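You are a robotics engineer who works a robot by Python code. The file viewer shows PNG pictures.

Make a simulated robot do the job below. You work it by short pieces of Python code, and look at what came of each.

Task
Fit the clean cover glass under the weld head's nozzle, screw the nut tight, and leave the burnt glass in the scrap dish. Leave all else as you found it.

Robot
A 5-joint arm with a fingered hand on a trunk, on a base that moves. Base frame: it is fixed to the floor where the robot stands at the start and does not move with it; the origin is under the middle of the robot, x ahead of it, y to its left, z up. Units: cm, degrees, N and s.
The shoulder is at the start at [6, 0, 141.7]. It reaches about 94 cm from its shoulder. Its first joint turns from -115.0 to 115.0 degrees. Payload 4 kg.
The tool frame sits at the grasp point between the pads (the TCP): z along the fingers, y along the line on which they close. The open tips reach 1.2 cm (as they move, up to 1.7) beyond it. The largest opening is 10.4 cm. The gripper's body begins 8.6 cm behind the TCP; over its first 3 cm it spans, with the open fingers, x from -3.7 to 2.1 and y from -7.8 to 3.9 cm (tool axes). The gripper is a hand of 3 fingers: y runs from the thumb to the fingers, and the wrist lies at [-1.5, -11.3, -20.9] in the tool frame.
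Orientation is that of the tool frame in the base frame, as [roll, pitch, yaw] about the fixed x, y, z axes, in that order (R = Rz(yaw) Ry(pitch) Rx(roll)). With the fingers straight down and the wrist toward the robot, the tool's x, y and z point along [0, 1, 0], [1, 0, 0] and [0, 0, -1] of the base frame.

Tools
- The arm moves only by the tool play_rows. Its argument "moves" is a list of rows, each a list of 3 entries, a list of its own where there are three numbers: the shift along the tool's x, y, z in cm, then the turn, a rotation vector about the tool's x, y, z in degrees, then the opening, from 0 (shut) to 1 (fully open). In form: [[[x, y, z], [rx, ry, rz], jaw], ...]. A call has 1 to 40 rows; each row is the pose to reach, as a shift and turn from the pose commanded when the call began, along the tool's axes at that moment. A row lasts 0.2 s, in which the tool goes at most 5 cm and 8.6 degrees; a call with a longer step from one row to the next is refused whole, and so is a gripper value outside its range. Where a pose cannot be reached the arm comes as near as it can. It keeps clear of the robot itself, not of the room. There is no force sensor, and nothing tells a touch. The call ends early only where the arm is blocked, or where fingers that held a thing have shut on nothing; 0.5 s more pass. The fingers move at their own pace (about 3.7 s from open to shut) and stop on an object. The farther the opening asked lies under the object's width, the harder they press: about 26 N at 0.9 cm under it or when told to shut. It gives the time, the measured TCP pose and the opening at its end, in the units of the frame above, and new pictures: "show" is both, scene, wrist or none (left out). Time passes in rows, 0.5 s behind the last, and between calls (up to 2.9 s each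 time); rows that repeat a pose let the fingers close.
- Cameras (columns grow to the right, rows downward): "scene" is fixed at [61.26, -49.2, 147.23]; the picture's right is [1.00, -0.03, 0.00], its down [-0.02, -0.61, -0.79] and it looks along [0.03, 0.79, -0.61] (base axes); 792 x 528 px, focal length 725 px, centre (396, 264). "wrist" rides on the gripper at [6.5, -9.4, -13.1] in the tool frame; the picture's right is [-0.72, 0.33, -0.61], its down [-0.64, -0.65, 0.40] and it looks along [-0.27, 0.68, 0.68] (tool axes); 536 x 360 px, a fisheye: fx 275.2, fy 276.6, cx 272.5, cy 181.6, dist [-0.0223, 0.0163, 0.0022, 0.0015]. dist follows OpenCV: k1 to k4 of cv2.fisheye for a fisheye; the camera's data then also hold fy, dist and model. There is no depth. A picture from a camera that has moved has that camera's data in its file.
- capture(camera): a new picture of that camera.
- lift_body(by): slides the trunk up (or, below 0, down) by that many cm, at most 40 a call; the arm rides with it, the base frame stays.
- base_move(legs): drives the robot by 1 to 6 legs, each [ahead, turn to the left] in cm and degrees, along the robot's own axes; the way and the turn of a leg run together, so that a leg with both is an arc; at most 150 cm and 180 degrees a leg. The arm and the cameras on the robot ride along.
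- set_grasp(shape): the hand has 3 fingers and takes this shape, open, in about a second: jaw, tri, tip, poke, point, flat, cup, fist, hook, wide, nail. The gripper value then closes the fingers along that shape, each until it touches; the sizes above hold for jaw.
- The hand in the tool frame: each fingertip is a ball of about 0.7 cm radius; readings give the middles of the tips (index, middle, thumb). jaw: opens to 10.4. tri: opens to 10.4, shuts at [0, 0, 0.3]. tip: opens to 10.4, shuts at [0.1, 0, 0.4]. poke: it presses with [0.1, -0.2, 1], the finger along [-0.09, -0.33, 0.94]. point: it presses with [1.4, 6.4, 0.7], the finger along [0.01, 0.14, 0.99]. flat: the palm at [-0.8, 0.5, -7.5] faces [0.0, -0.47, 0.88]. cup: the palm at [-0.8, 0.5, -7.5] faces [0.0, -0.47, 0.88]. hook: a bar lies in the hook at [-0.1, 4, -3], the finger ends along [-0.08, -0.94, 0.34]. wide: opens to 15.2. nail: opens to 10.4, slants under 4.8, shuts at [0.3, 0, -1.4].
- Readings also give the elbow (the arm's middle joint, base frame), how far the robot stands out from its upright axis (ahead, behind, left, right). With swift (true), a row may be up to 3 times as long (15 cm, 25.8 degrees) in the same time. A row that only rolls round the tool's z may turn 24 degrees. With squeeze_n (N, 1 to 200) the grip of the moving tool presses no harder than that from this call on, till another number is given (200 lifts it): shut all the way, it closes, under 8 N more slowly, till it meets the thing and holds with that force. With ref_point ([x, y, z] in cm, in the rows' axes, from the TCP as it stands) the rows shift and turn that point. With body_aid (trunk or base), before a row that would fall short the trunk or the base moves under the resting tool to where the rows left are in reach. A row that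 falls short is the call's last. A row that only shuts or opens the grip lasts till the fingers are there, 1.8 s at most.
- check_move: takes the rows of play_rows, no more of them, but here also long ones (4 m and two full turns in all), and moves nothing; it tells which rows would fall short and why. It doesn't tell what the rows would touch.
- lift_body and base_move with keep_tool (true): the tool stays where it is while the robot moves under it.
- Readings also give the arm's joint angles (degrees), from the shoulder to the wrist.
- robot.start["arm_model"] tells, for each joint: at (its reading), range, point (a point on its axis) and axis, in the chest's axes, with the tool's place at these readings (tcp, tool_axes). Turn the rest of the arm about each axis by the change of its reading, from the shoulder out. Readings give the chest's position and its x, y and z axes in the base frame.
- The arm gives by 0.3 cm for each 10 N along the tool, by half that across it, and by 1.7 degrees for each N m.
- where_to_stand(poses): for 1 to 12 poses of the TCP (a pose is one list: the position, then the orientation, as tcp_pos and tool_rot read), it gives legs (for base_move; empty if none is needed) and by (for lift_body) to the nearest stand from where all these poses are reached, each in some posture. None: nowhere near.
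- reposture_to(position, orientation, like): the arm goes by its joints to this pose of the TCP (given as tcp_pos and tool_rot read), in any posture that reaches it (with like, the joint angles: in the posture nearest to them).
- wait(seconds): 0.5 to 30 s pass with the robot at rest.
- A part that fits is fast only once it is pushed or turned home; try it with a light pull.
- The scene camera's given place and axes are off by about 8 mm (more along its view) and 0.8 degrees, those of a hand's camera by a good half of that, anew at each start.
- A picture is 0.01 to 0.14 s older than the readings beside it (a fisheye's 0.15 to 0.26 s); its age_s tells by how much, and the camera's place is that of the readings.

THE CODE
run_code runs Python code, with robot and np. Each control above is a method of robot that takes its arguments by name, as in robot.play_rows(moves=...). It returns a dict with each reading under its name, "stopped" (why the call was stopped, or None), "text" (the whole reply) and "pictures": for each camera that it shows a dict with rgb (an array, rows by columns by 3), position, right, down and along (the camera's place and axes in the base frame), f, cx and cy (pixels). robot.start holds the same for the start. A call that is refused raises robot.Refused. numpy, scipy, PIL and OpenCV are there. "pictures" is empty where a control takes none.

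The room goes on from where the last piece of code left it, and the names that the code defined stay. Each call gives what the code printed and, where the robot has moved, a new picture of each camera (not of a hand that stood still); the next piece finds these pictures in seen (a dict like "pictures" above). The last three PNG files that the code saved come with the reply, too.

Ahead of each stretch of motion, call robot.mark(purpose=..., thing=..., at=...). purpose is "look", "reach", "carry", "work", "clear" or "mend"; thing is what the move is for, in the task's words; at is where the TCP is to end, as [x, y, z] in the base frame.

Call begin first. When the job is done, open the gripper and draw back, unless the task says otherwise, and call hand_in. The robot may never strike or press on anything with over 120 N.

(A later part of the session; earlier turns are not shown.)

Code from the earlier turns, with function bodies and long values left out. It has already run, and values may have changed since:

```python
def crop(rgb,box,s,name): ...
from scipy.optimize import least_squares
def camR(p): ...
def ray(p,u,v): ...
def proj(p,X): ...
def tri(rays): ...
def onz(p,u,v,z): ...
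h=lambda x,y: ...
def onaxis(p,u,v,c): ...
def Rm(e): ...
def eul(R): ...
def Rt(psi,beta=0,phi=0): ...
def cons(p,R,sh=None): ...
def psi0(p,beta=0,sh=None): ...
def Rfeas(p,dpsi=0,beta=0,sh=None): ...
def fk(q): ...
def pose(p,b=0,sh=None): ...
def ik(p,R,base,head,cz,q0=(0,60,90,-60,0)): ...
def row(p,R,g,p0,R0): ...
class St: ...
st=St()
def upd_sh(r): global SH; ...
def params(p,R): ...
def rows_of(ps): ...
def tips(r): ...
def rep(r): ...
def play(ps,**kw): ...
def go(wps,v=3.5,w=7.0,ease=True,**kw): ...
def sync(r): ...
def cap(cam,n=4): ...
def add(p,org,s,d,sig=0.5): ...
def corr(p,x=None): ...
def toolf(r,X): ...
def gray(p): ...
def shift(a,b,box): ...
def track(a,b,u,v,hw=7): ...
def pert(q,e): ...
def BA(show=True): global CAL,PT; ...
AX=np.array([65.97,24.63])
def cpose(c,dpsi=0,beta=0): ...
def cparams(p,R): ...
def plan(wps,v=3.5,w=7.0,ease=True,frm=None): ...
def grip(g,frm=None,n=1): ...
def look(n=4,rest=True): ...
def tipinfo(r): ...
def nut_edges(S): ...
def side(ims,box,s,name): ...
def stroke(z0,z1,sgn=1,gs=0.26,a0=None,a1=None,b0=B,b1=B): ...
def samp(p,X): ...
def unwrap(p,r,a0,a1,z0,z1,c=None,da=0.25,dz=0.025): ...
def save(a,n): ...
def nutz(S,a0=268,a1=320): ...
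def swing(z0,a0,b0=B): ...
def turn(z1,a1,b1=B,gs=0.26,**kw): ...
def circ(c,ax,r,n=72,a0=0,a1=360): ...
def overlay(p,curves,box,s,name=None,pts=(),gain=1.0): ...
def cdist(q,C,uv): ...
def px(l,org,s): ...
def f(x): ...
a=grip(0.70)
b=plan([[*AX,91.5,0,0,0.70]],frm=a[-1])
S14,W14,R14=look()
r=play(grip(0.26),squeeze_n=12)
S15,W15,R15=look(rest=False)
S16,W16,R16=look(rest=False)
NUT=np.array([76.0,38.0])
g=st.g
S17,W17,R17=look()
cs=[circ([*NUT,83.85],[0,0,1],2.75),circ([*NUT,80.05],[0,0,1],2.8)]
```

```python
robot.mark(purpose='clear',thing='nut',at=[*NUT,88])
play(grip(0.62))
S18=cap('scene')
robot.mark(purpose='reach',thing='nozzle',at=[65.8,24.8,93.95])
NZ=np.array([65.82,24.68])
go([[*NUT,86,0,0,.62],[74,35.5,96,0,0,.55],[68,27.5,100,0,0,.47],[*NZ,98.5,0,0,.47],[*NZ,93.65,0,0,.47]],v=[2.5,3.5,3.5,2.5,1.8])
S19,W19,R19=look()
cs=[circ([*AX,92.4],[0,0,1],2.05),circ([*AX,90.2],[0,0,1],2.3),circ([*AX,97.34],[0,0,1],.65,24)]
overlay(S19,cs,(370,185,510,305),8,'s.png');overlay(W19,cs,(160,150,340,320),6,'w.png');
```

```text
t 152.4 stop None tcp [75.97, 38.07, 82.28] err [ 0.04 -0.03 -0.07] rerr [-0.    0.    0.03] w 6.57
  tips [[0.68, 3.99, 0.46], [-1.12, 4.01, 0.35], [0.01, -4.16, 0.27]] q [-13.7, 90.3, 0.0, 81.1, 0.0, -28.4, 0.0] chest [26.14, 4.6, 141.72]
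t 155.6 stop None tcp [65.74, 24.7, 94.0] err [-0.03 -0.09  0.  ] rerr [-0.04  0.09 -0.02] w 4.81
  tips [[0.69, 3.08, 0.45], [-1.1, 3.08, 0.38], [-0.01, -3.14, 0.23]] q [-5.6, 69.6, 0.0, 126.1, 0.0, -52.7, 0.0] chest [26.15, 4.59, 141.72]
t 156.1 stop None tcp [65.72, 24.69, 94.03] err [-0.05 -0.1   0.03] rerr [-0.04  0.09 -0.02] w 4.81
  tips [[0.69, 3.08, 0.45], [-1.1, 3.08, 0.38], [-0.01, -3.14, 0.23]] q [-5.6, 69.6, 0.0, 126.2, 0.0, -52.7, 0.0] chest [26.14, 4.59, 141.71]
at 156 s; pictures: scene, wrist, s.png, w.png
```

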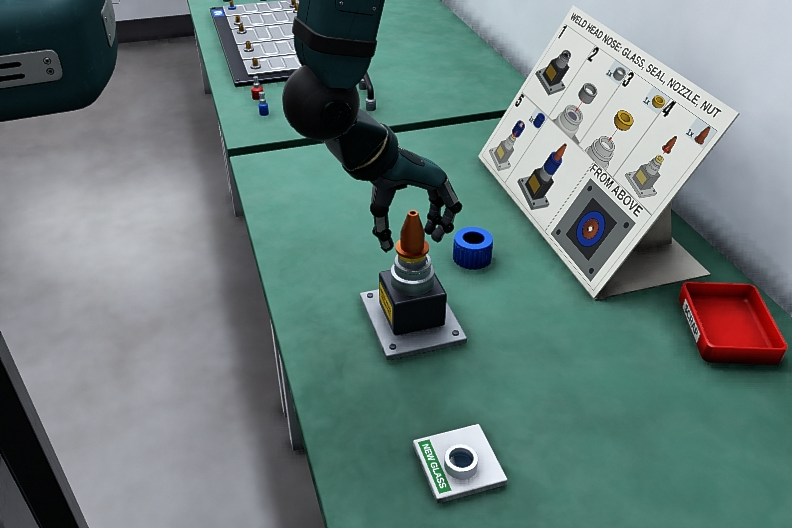

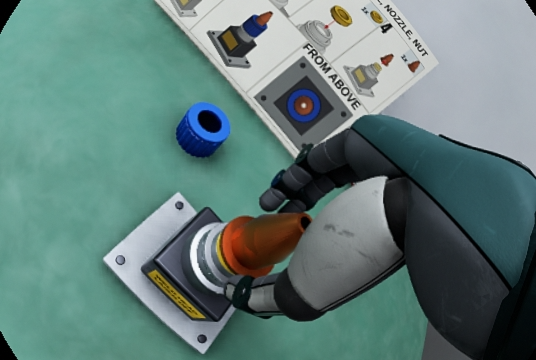

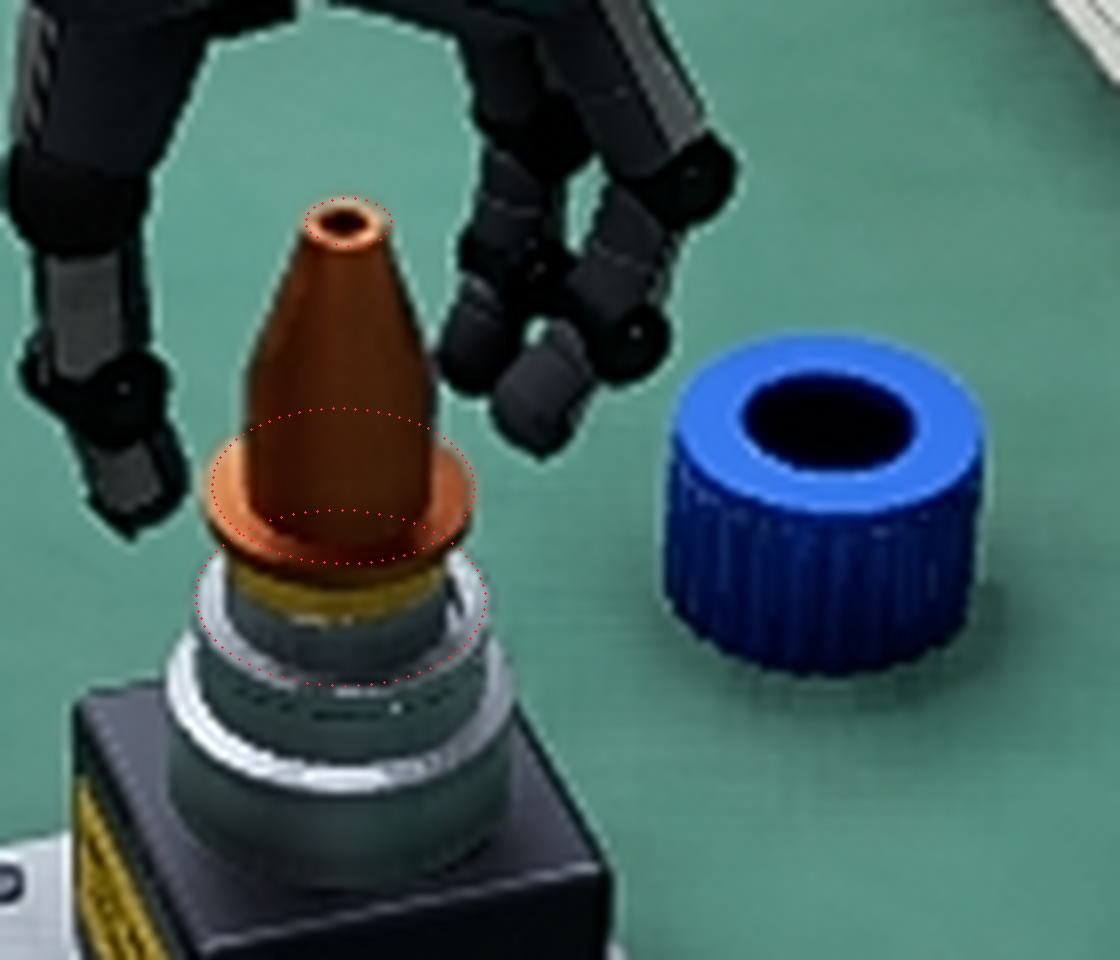

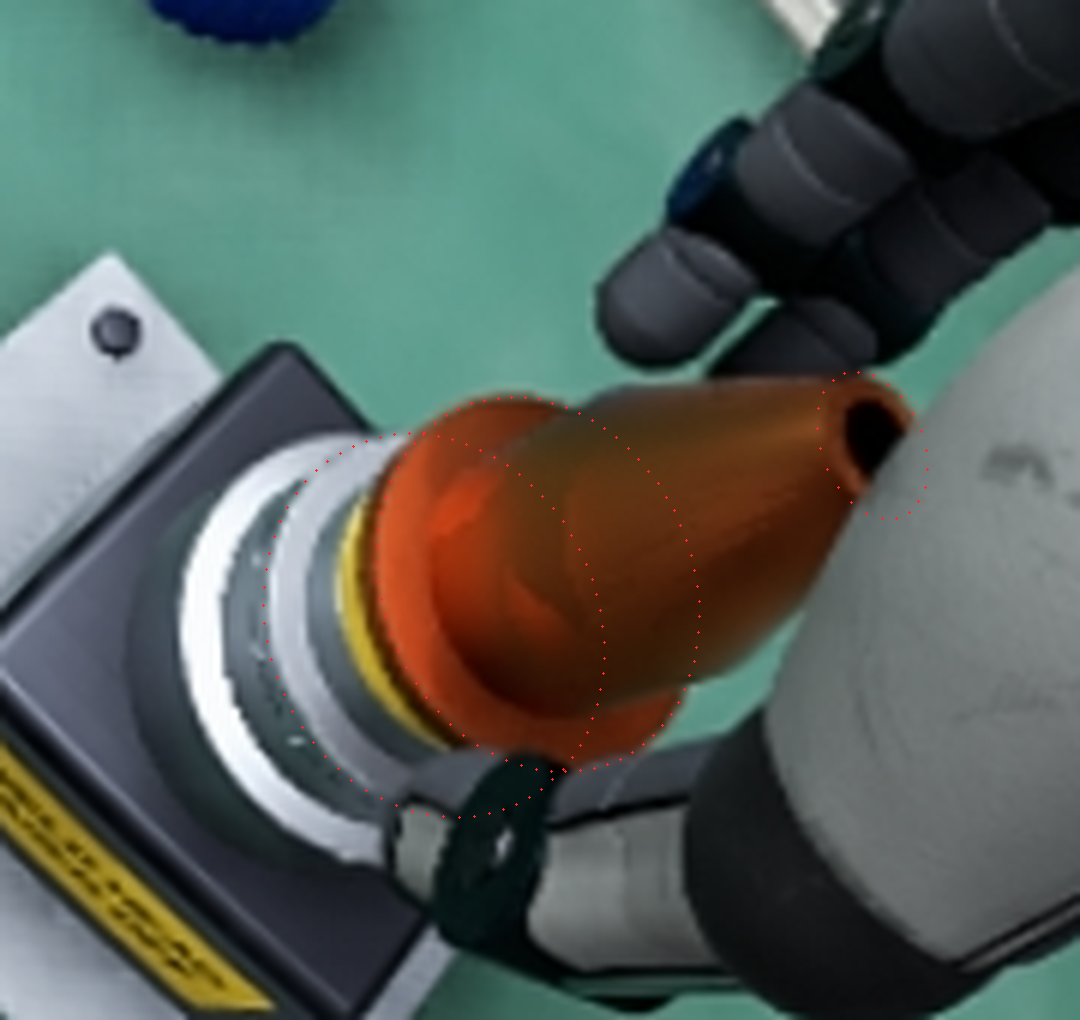

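```python
robot.mark(purpose='carry',thing='nozzle',at=[65.85,24.8,96.8])
NZ=np.array([65.9,24.7])
a=plan([[*NZ,93.6,0,0,.42]]);r=play(a+grip(0.08,frm=a[-1]),squeeze_n=7);tipinfo(r)
S20,W20,R20=look();tipinfo(R20)
side([S19,S20],(375,195,451,300),8,'s.png');side([W19,W20],(170,170,330,310),5,'w.png')
```

```text
t 157.6 stop None tcp [65.91, 24.85, 94.15] err [0.06 0.04 0.2 ] rerr [-0.04  0.09  0.  ] w 2.12
  tips [[0.65, 1.73, 0.35], [-1.09, 1.82, 0.38], [0.03, -2.12, 0.34]] q [-5.7, 69.5, 0.0, 126.0, 0.0, -52.4, 0.0] chest [26.13, 4.59, 141.72]
  tip r [1.98 2.05 2.09] ang [  52.07    0.85 -161.17] z [93.8  93.77 93.81]
t 158.1 stop None tcp [65.91, 24.86, 94.13] err [0.06 0.05 0.18] rerr [-0.04  0.09  0.  ] w 2.22
  tips [[0.61, 1.74, 0.41], [-1.09, 1.82, 0.38], [0.03, -2.12, 0.34]] q [-5.7, 69.5, 0.0, 126.0, 0.0, -52.4, 0.0] chest [26.14, 4.6, 141.71]
  tip r [1.97 2.05 2.09] ang [  51.08    1.13 -161.43] z [93.72 93.75 93.79]
at 158 s; pictures: scene, wrist, s.png, w.png
```

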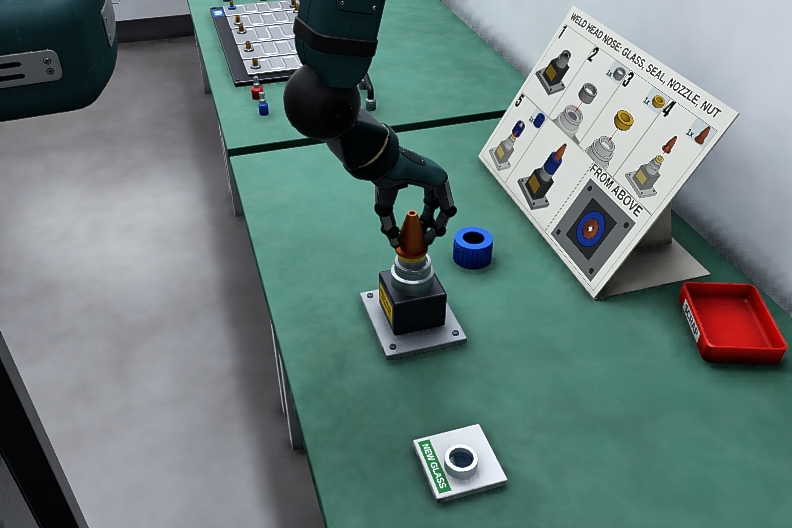

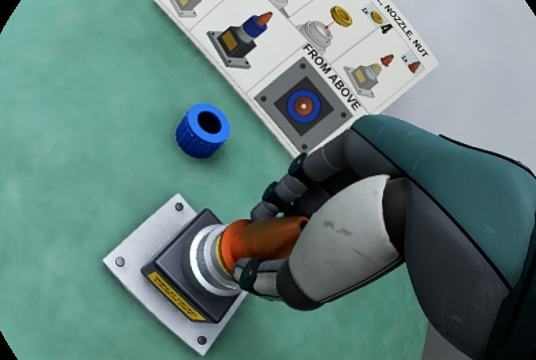

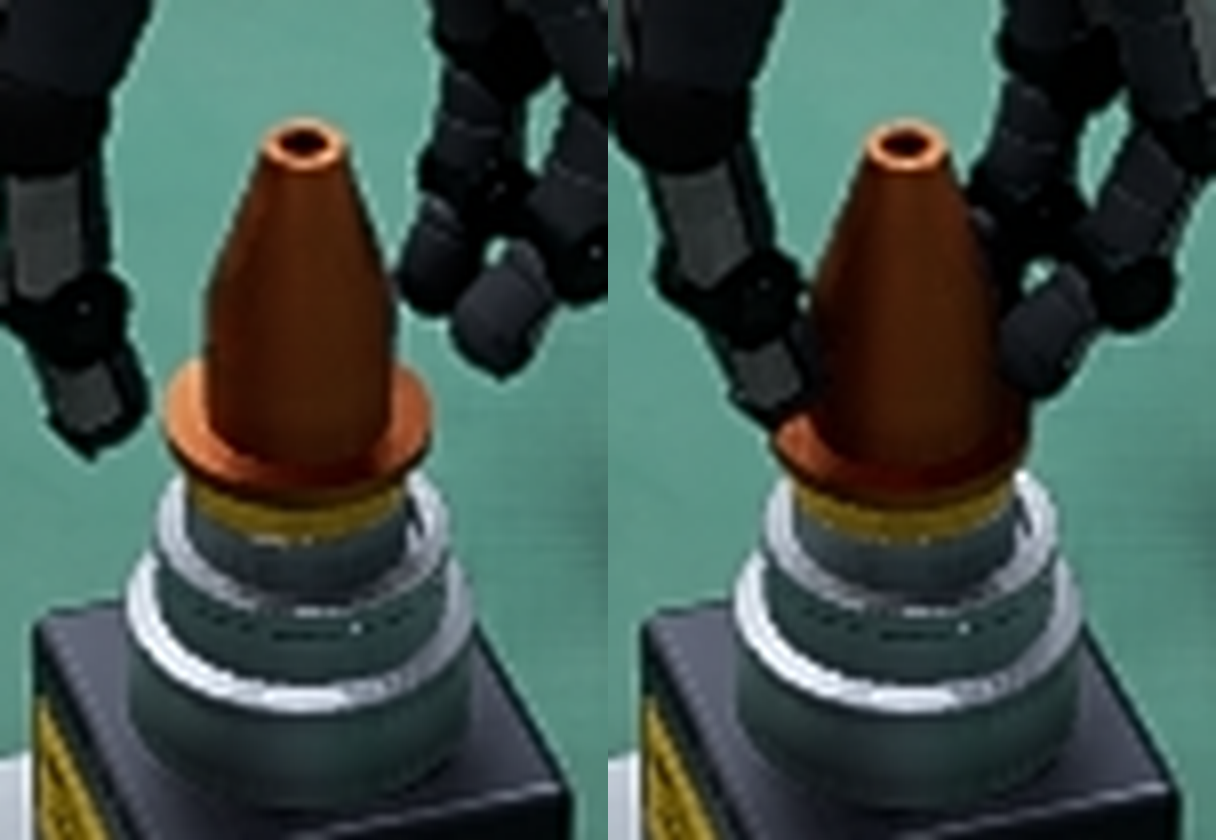

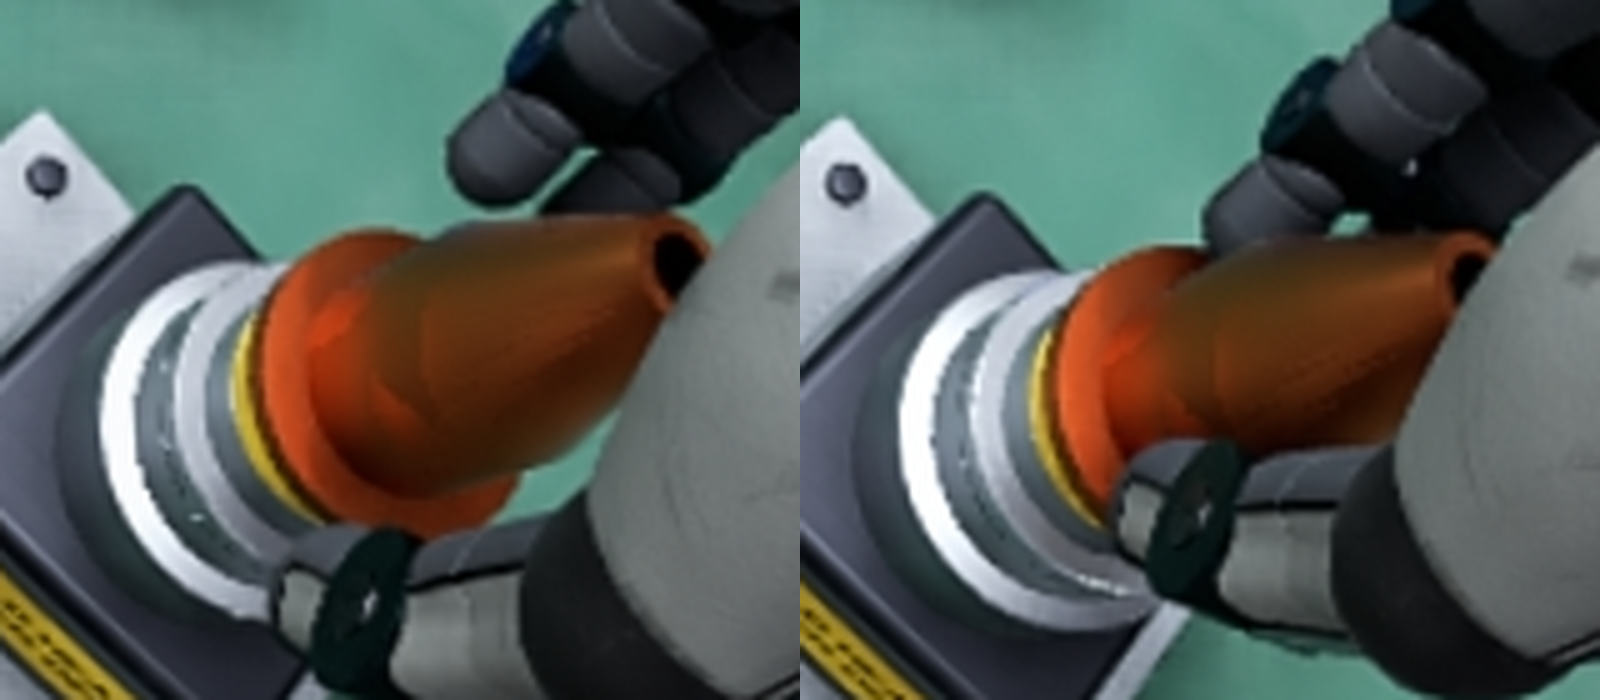

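```python
go([[*NZ,97.0,0,0,st.g]],v=0.8)
S21,W21,R21=look()
side([S20,S21],(375,180,451,300),9,'s.png');side([W20,W21],(170,170,330,320),5,'w.png')
```

```text
t 159.5 stop None tcp [65.9, 24.85, 97.47] err [0.05 0.04 0.12] rerr [-0.04  0.09  0.  ] w 2.18
  tips [[0.61, 1.74, 0.41], [-1.09, 1.82, 0.38], [0.03, -2.12, 0.34]] q [-5.6, 63.2, 0.0, 130.5, 0.0, -50.6, 0.0] chest [26.16, 4.59, 141.71]
t 160.0 stop None tcp [65.87, 24.87, 97.46] err [0.02 0.06 0.11] rerr [-0.04  0.09  0.  ] w 2.18
  tips [[0.61, 1.74, 0.41], [-1.09, 1.82, 0.38], [0.03, -2.12, 0.34]] q [-5.7, 63.2, 0.0, 130.5, 0.0, -50.6, 0.0] chest [26.16, 4.6, 141.71]
at 160 s; pictures: scene, wrist, s.png, w.png
```

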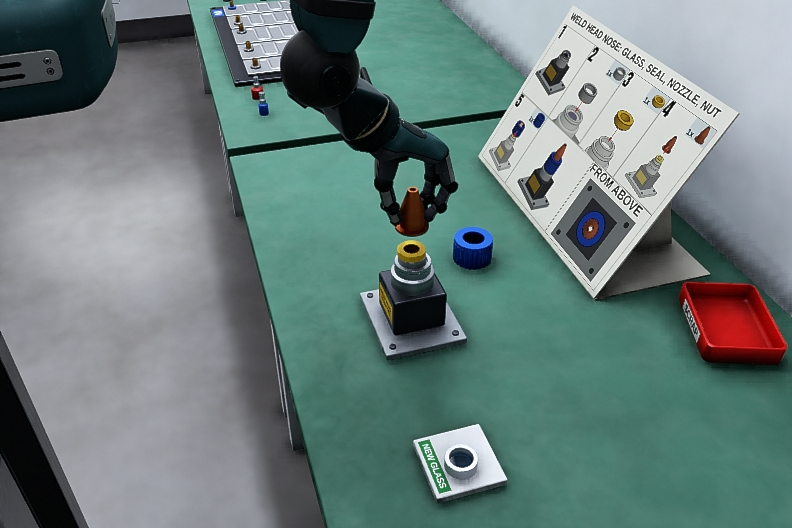

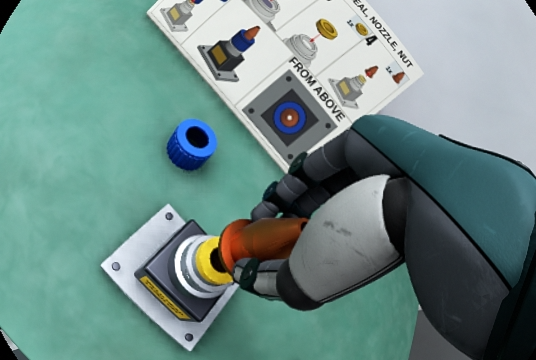

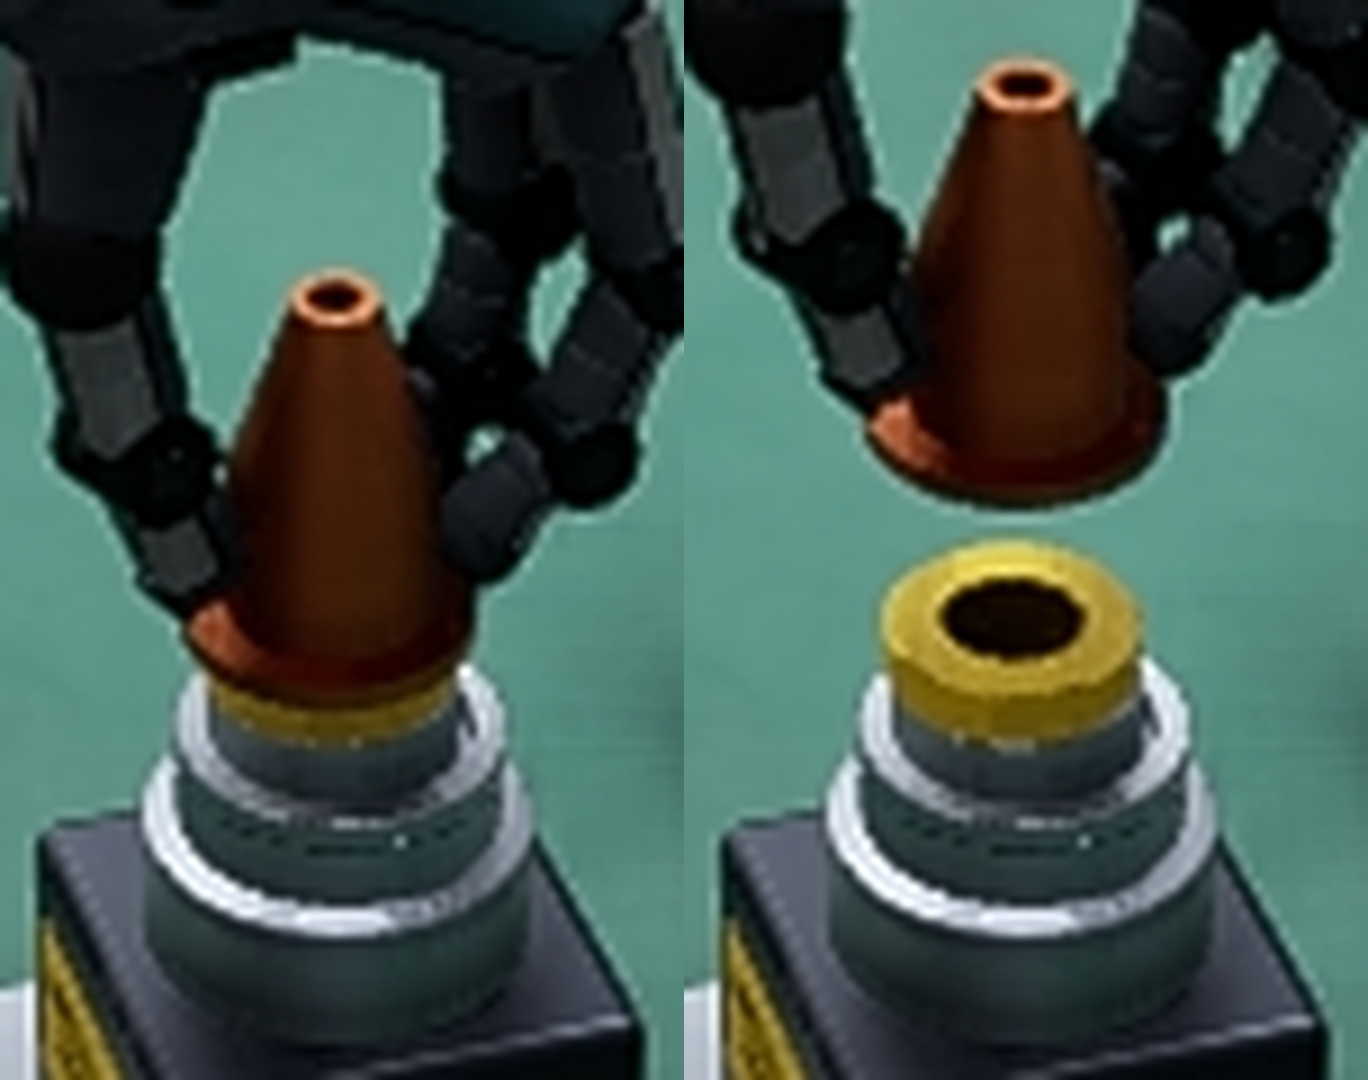

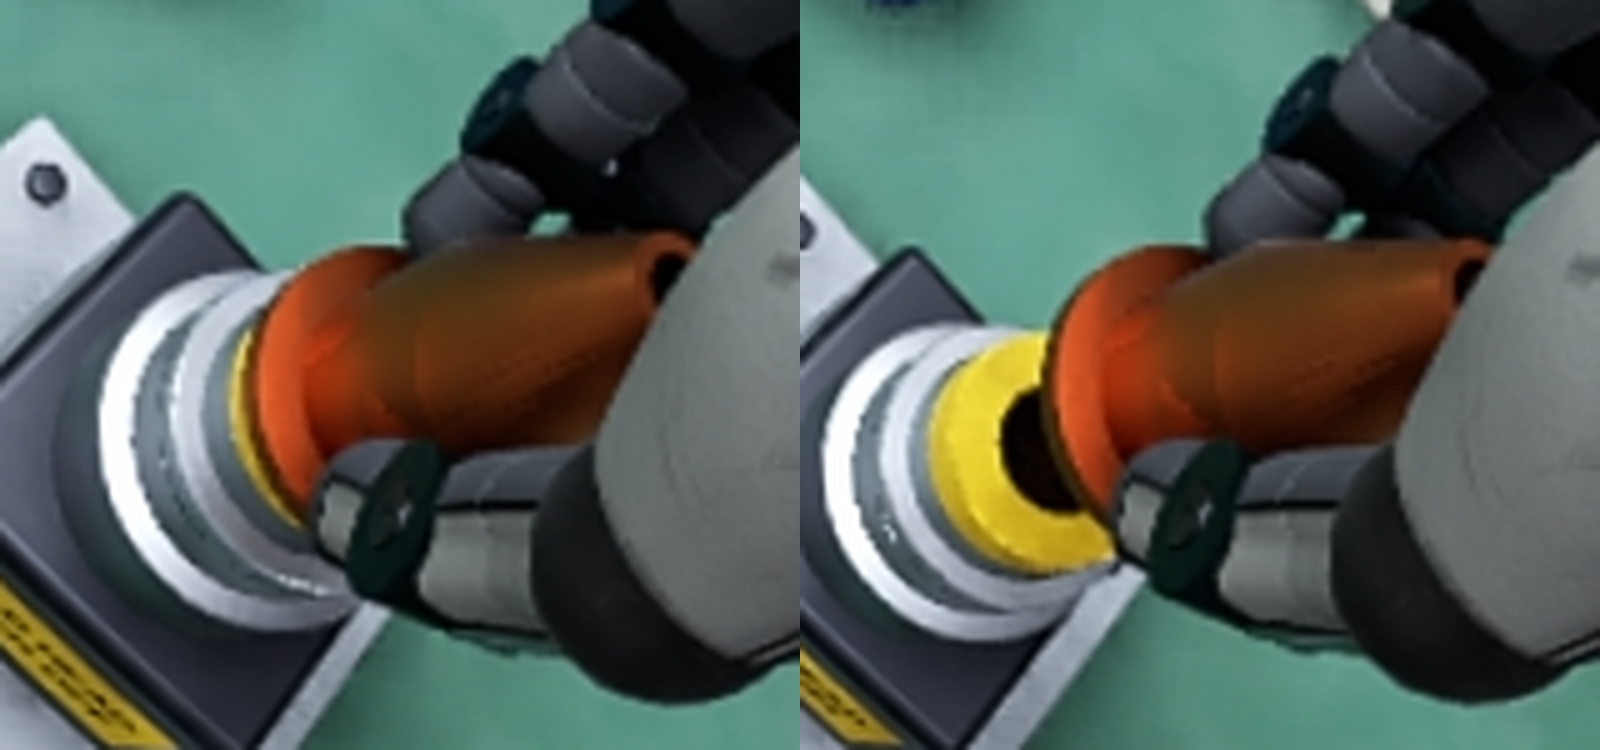

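```python
NOZ=np.array([84.0,3.0]);g=st.g
robot.mark(purpose='carry',thing='nozzle',at=[*NOZ,82.1])
go([[71,18.5,97.3,0,0,g],[81.5,6,92,0,0,g],[*NOZ,86,0,0,g],[*NOZ,83.0,0,0,g],[*NOZ,82.1,0,0,g]],v=[3,3.5,3,2,0.4])
S22,W22,R22=look()
print('slip',shift(W21,W22,(224,224,244,254)))
side([W21,W22],(170,170,330,320),5,'w.png');crop(S22['rgb'],(530,370,640,470),8,'s.png')
cs=[circ([*AX,92.05],[0,0,1],1.8),circ([*AX,90.15],[0,0,1],2.3),circ([*AX,91.05],[0,0,1],1.75)]
overlay(S22,cs,(380,228,446,300),14,'s2.png');
```

```text
t 163.3 stop None tcp [84.02, 3.11, 82.6] err [ 0.01 -0.01  0.15] rerr [ 0.   0.  -0.2] w 2.15
  tips [[0.61, 1.74, 0.41], [-1.09, 1.82, 0.38], [0.14, -2.08, 0.31]] q [25.7, 89.3, 0.0, 85.4, 0.0, -31.7, 0.1] chest [26.14, 4.58, 141.72]
t 163.8 stop None tcp [84.02, 3.11, 82.59] err [ 0.01 -0.01  0.14] rerr [ 0.   0.  -0.2] w 2.15
  tips [[0.61, 1.74, 0.41], [-1.09, 1.82, 0.38], [0.14, -2.08, 0.31]] q [25.7, 89.3, 0.0, 85.5, 0.0, -31.7, 0.1] chest [26.15, 4.57, 141.72]
slip [-4.41  4.23]
at 164 s; pictures: scene, wrist, w.png, s.png, s2.png
```

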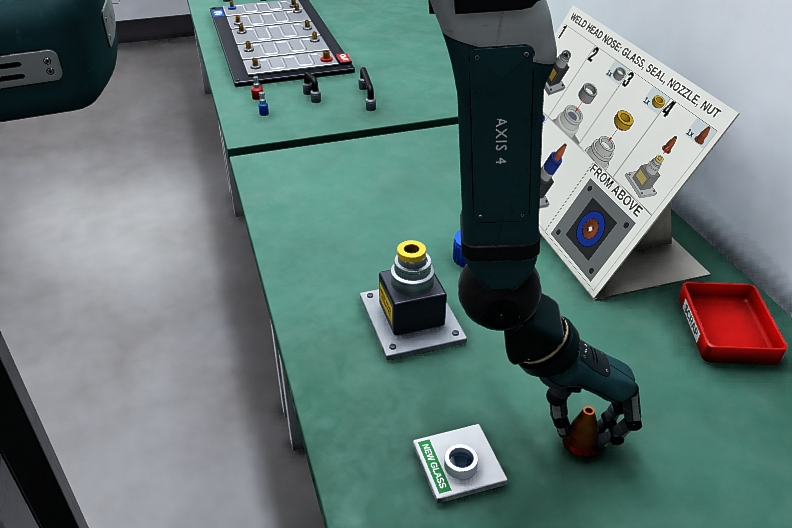

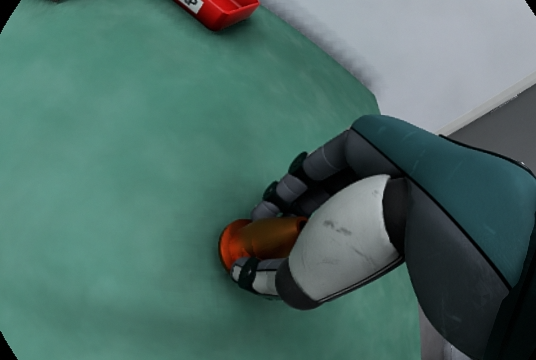

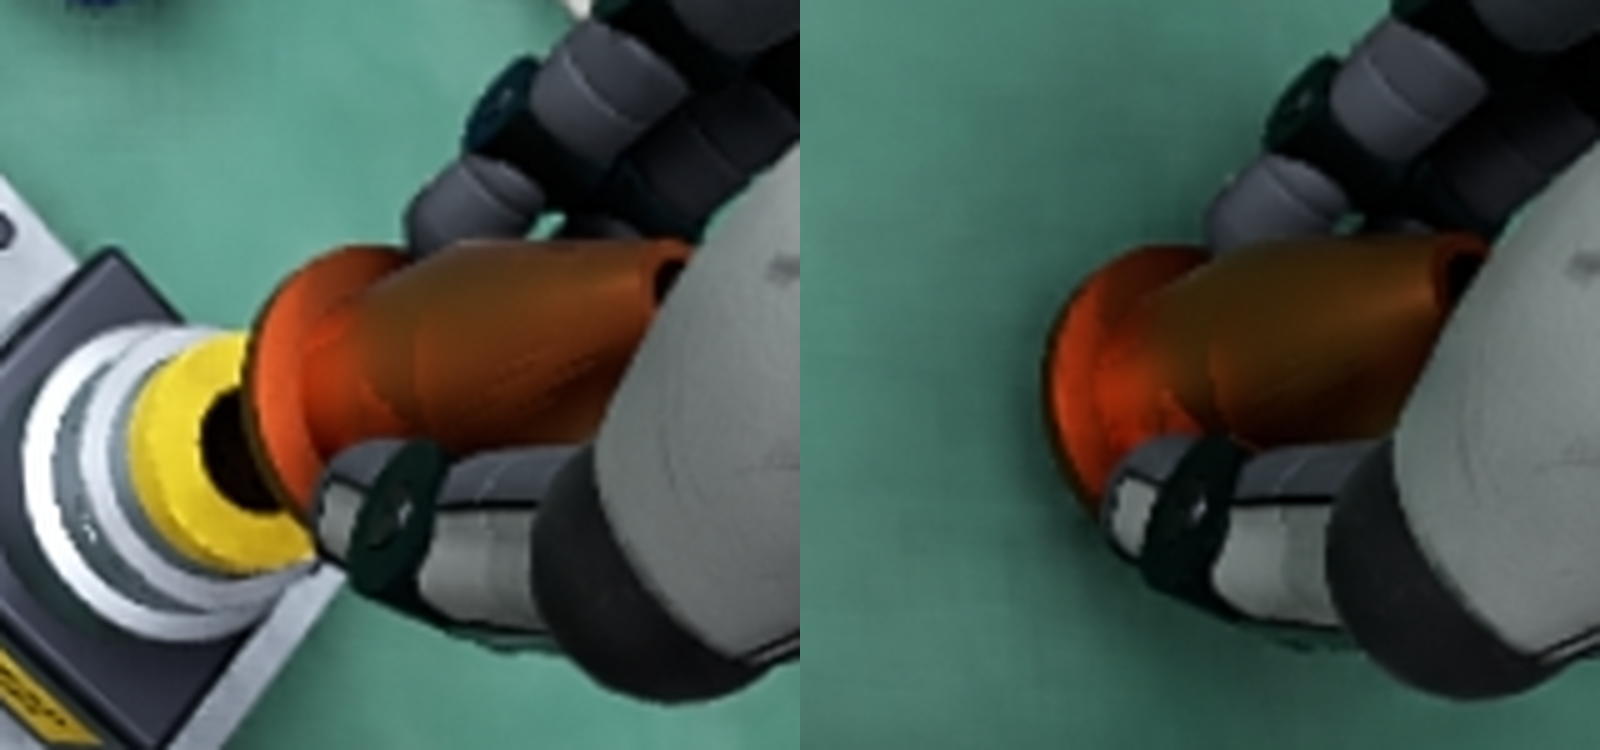

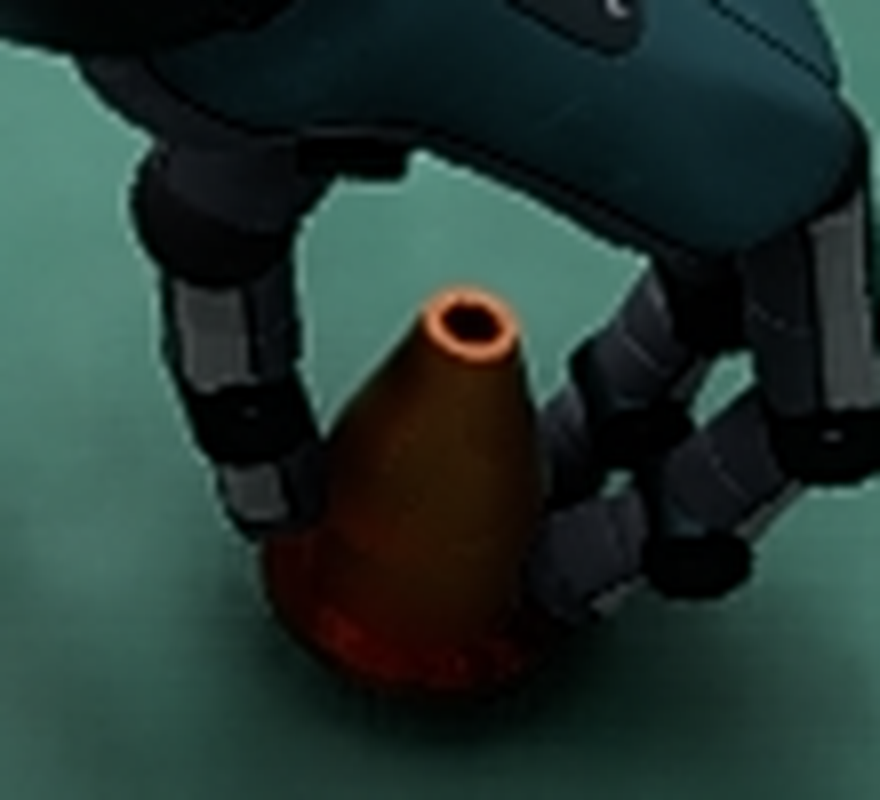

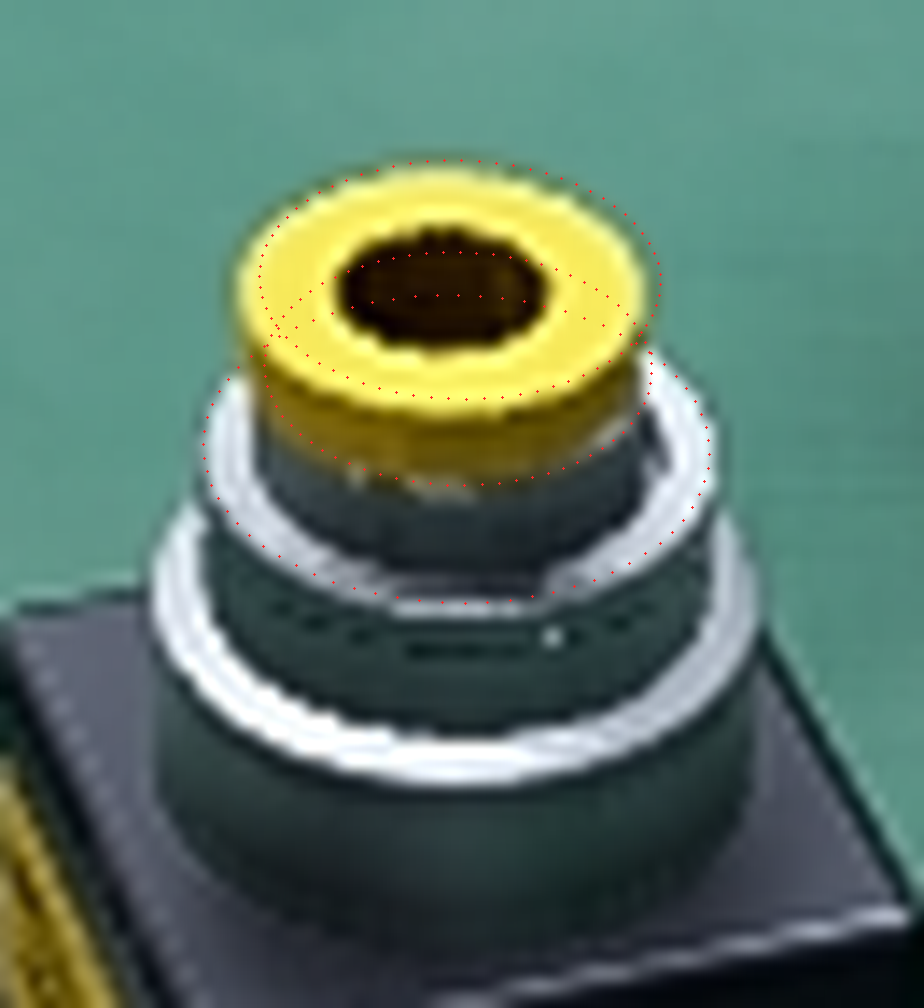

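```python
go([[*NOZ,81.68,0,0,g]],v=0.2)
S23,W23,R23=look()
side([W22,W23],(200,190,320,290),7,'w.png');side([S22,S23],(540,380,640,470),8,'s.png')
print(shift(S22,S23,(578,402,598,420)),shift(S22,S23,(560,340,620,380)),proj(corr(S22),[[*NOZ,85],[*NOZ,86]]))
```

```text
t 164.6 stop None tcp [84.01, 3.15, 82.38] err [-0.    0.03  0.35] rerr [-0.01 -0.1  -0.2 ] w 2.2
  tips [[0.61, 1.74, 0.41], [-1.11, 1.67, 0.39], [0.14, -2.08, 0.31]] q [25.7, 89.6, 0.0, 85.1, 0.0, -31.8, 0.1] chest [26.09, 4.58, 141.73]
t 165.1 stop None tcp [84.01, 3.15, 82.38] err [-0.    0.03  0.35] rerr [-0.01 -0.1  -0.2 ] w 2.2
  tips [[0.61, 1.74, 0.41], [-1.11, 1.67, 0.39], [0.14, -2.08, 0.31]] q [25.7, 89.6, 0.0, 85.2, 0.0, -31.9, 0.1] chest [26.09, 4.58, 141.72]
[0.18 0.06] [-0.65  0.74] [[588.31 414.71]
 [589.84 408.57]]
at 165 s; pictures: scene, wrist, w.png, s.png
```

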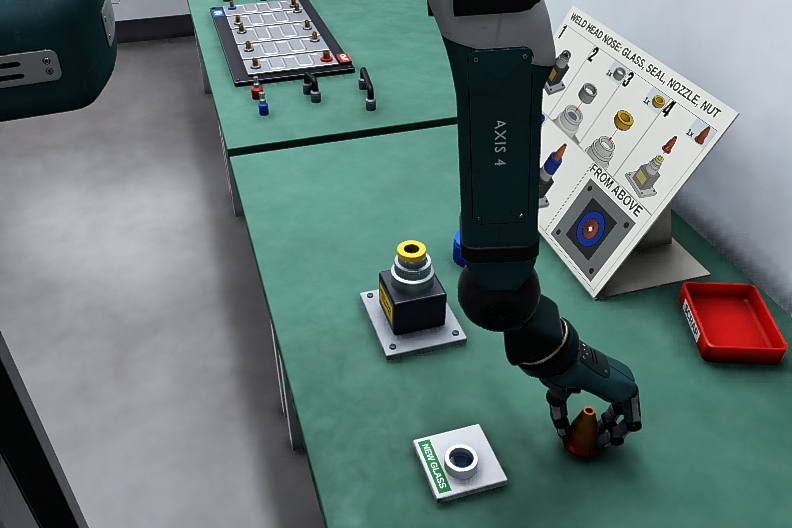

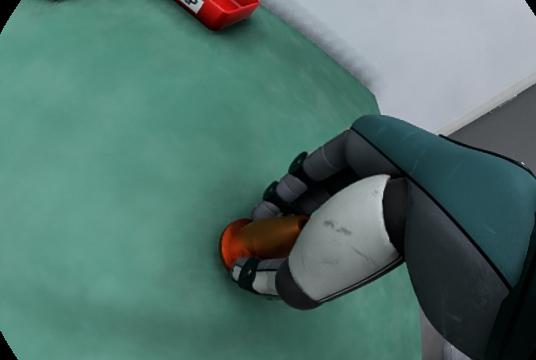

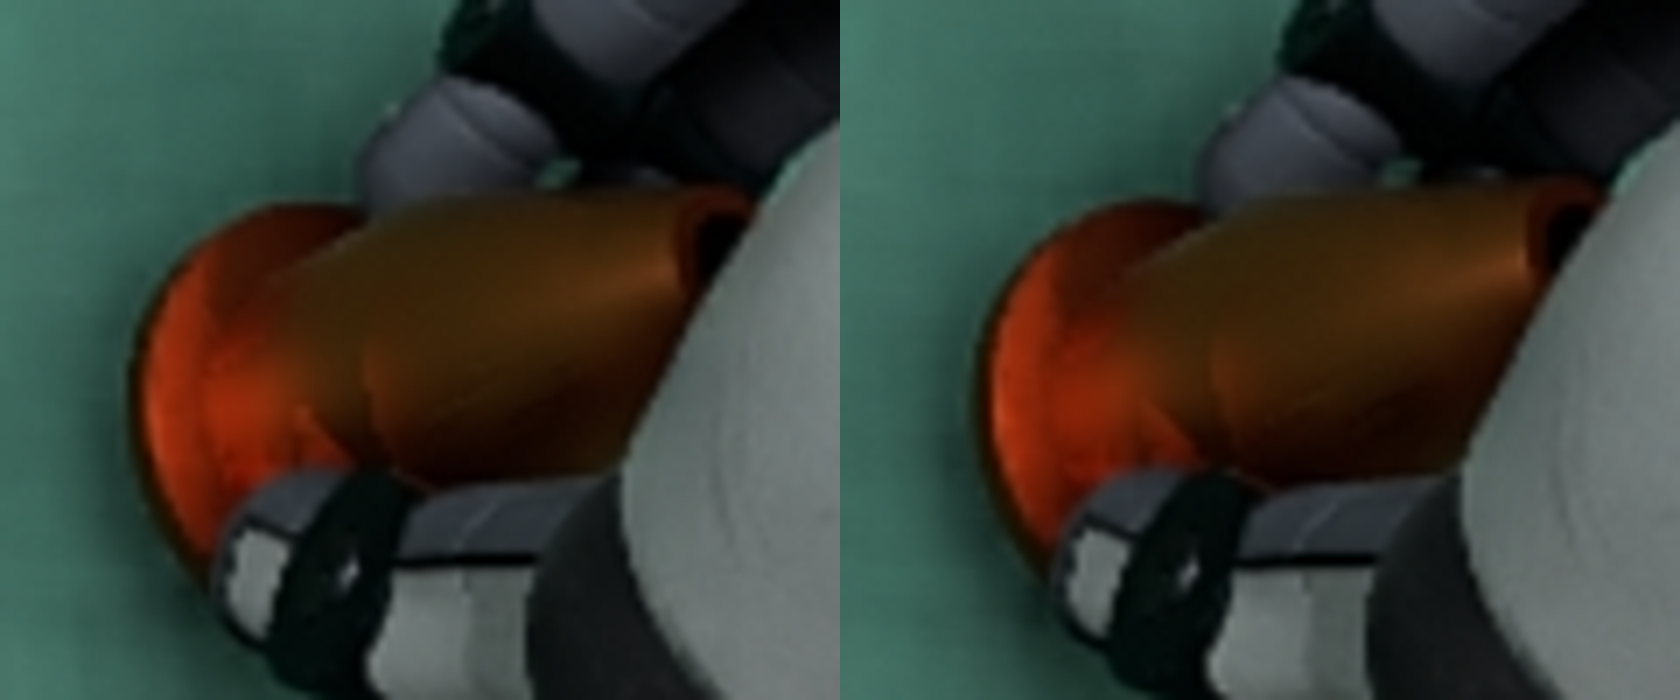

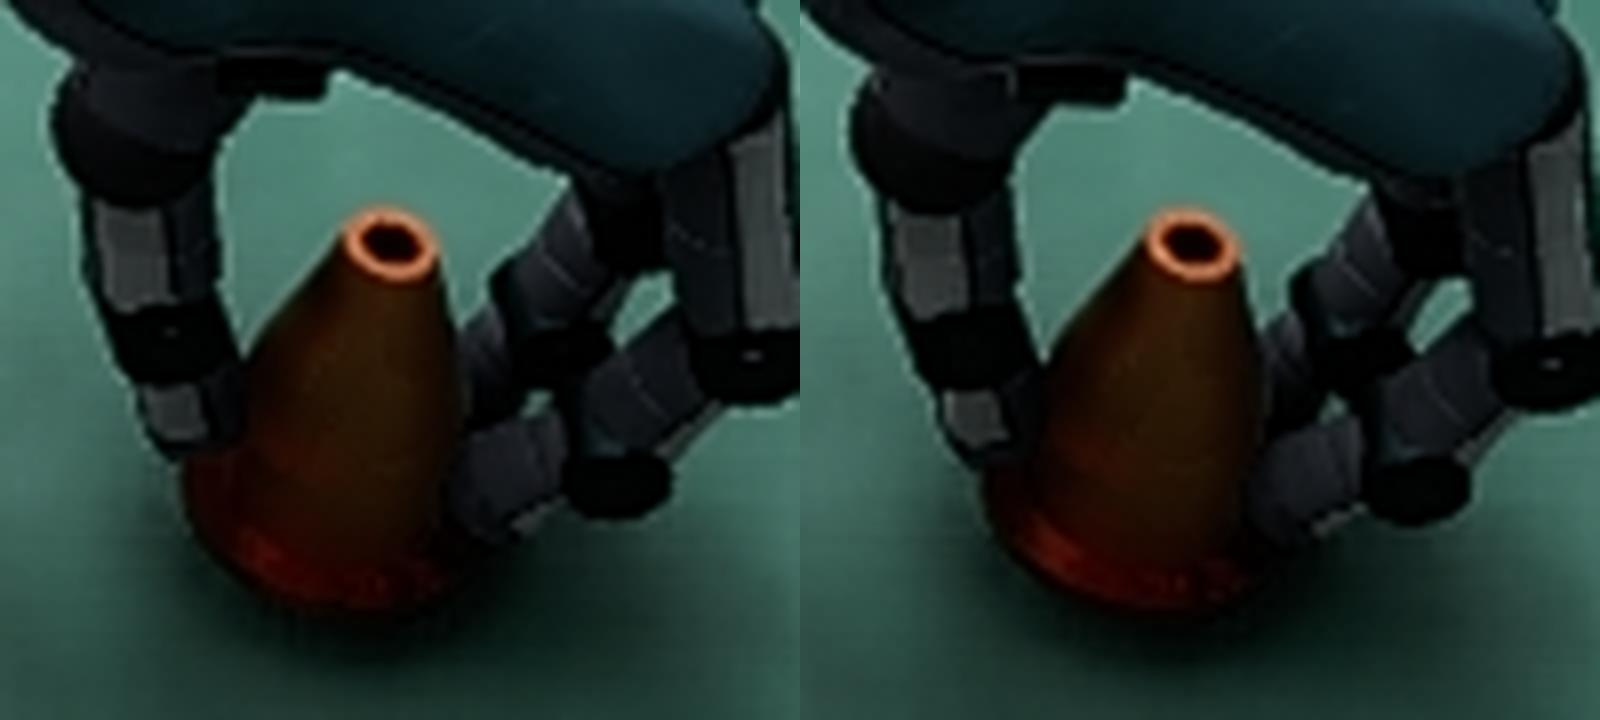

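```python
robot.mark(purpose='clear',thing='nozzle',at=[*NOZ,89])
a=plan([[*NOZ,82.0,0,0,g]],v=0.2);play(a+grip(0.47,frm=a[-1]))
S24,W24,R24=look()
side([S23,S24],(540,380,640,470),7,'s2.png')
print(shift(S23,S24,(580,404,596,418)))
def fitc(obs,x0,fix=None):
    def f(x):
        C=circ(x[:3],[0,0,1],x[3],200); return np.r_[np.concatenate([cdist(corr(p),C,uv) for p,uv in obs]),[] if fix is None else [(x[i]-v)*100 for i,v in fix.items()]]
    o=least_squares(f,x0);print('fit',o.x,'rms',np.std(o.fun).round(2));return o.x
SE=fitc([(S22,px([(236,290),(440,167),(646,290),(450,412),(300,202),(590,205),(300,378),(590,375)],(380,228),14)),(W21,px([(130,440),(150,380),(200,343),(240,334),(145,505),(190,557),(245,574)],(170,170),5))],[*AX,92,1.85])
```

```text
t 166.6 stop None tcp [83.97, 3.08, 82.35] err [-0.04 -0.04  0.  ] rerr [ 0.   0.  -0.2] w 4.79
  tips [[0.63, 3.24, 0.41], [-1.1, 3.15, 0.39], [0.03, -3.3, 0.28]] q [25.7, 89.6, 0.0, 85.2, 0.0, -31.8, 0.1] chest [26.15, 4.58, 141.71]
t 167.1 stop None tcp [83.97, 3.08, 82.36] err [-0.04 -0.04  0.01] rerr [ 0.   0.  -0.2] w 4.82
  tips [[0.63, 3.24, 0.41], [-1.1, 3.15, 0.39], [0.03, -3.3, 0.28]] q [25.7, 89.6, 0.0, 85.2, 0.0, -31.8, 0.1] chest [26.15, 4.58, 141.72]
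[0.12 0.03]
fit [65.72 24.76 91.81  1.86] rms 0.52
at 167 s; pictures: scene, wrist, s2.png
```

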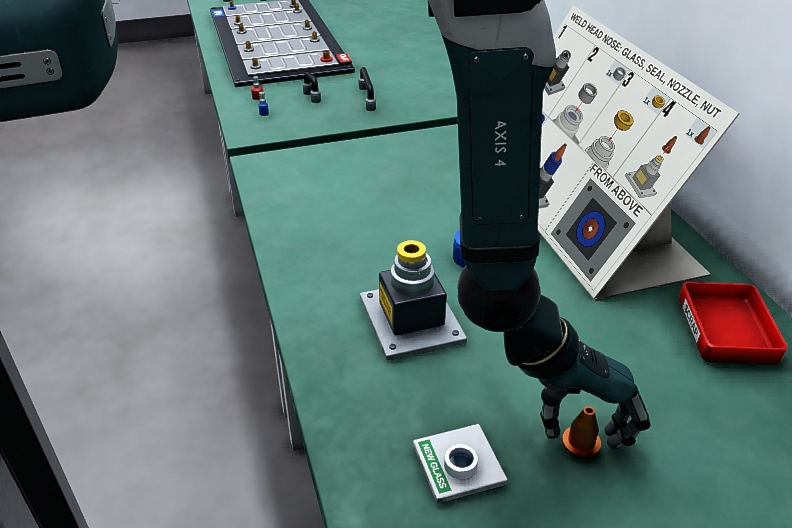

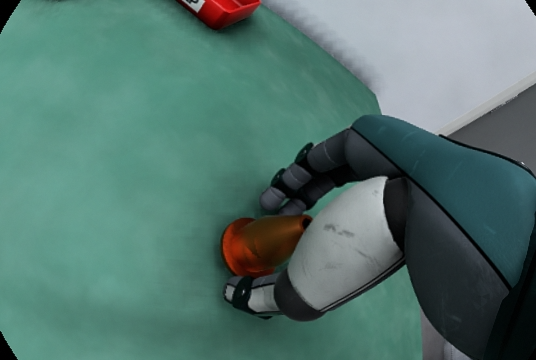

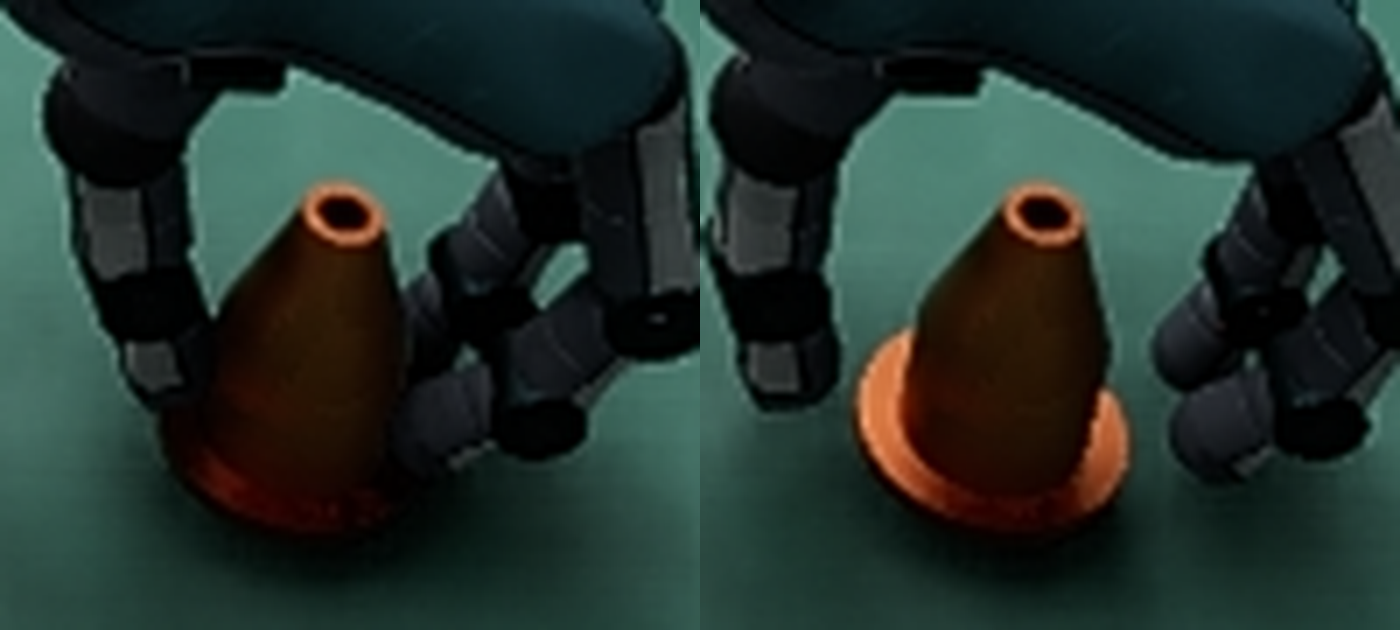

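```python
SL=np.array([65.8,24.7])
robot.mark(purpose='reach',thing='seal',at=[65.75,24.8,91.9])
go([[*NOZ,88,0,0,.5],[80,8,93.5,0,0,.53],[69,21,96,0,0,.53],[*SL,94.2,0,0,.53],[*SL,91.55,0,0,.53]],v=[2.5,3.5,3.5,2.5,1.2])
S25,W25,R25=look()
cs=[circ([*SL,91.9],[0,0,1],1.85),circ([*AX,90.15],[0,0,1],2.3),circ([*SL,91.0],[0,0,1],1.85)]
overlay(S25,cs,(375,215,451,300),12,'s.png',tips(R25));overlay(W25,cs,(180,180,320,310),8,'w.png',tips(R25));tipinfo(R25)
```

```text
t 171.0 stop None tcp [65.78, 24.88, 92.01] err [0.03 0.07 0.11] rerr [ 0.05  0.36 -0.26] w 5.46
  tips [[0.62, 3.42, 0.38], [-1.09, 3.39, 0.43], [0.05, -3.57, 0.33]] q [-5.7, 73.3, 0.0, 123.1, 0.0, -53.1, 0.4] chest [26.14, 4.59, 141.72]
t 171.5 stop None tcp [65.78, 24.87, 92.02] err [0.03 0.06 0.12] rerr [ 0.18  0.31 -0.26] w 5.46
  tips [[0.62, 3.42, 0.38], [-1.09, 3.39, 0.43], [0.05, -3.57, 0.33]] q [-5.7, 73.2, 0.0, 123.1, 0.0, -53.1, 0.4] chest [26.14, 4.59, 141.72]
  tip r [3.48 3.41 3.66] ang [  40.96   12.23 -159.9 ] z [91.63 91.57 91.7 ]
at 172 s; pictures: scene, wrist, s.png, w.png
```

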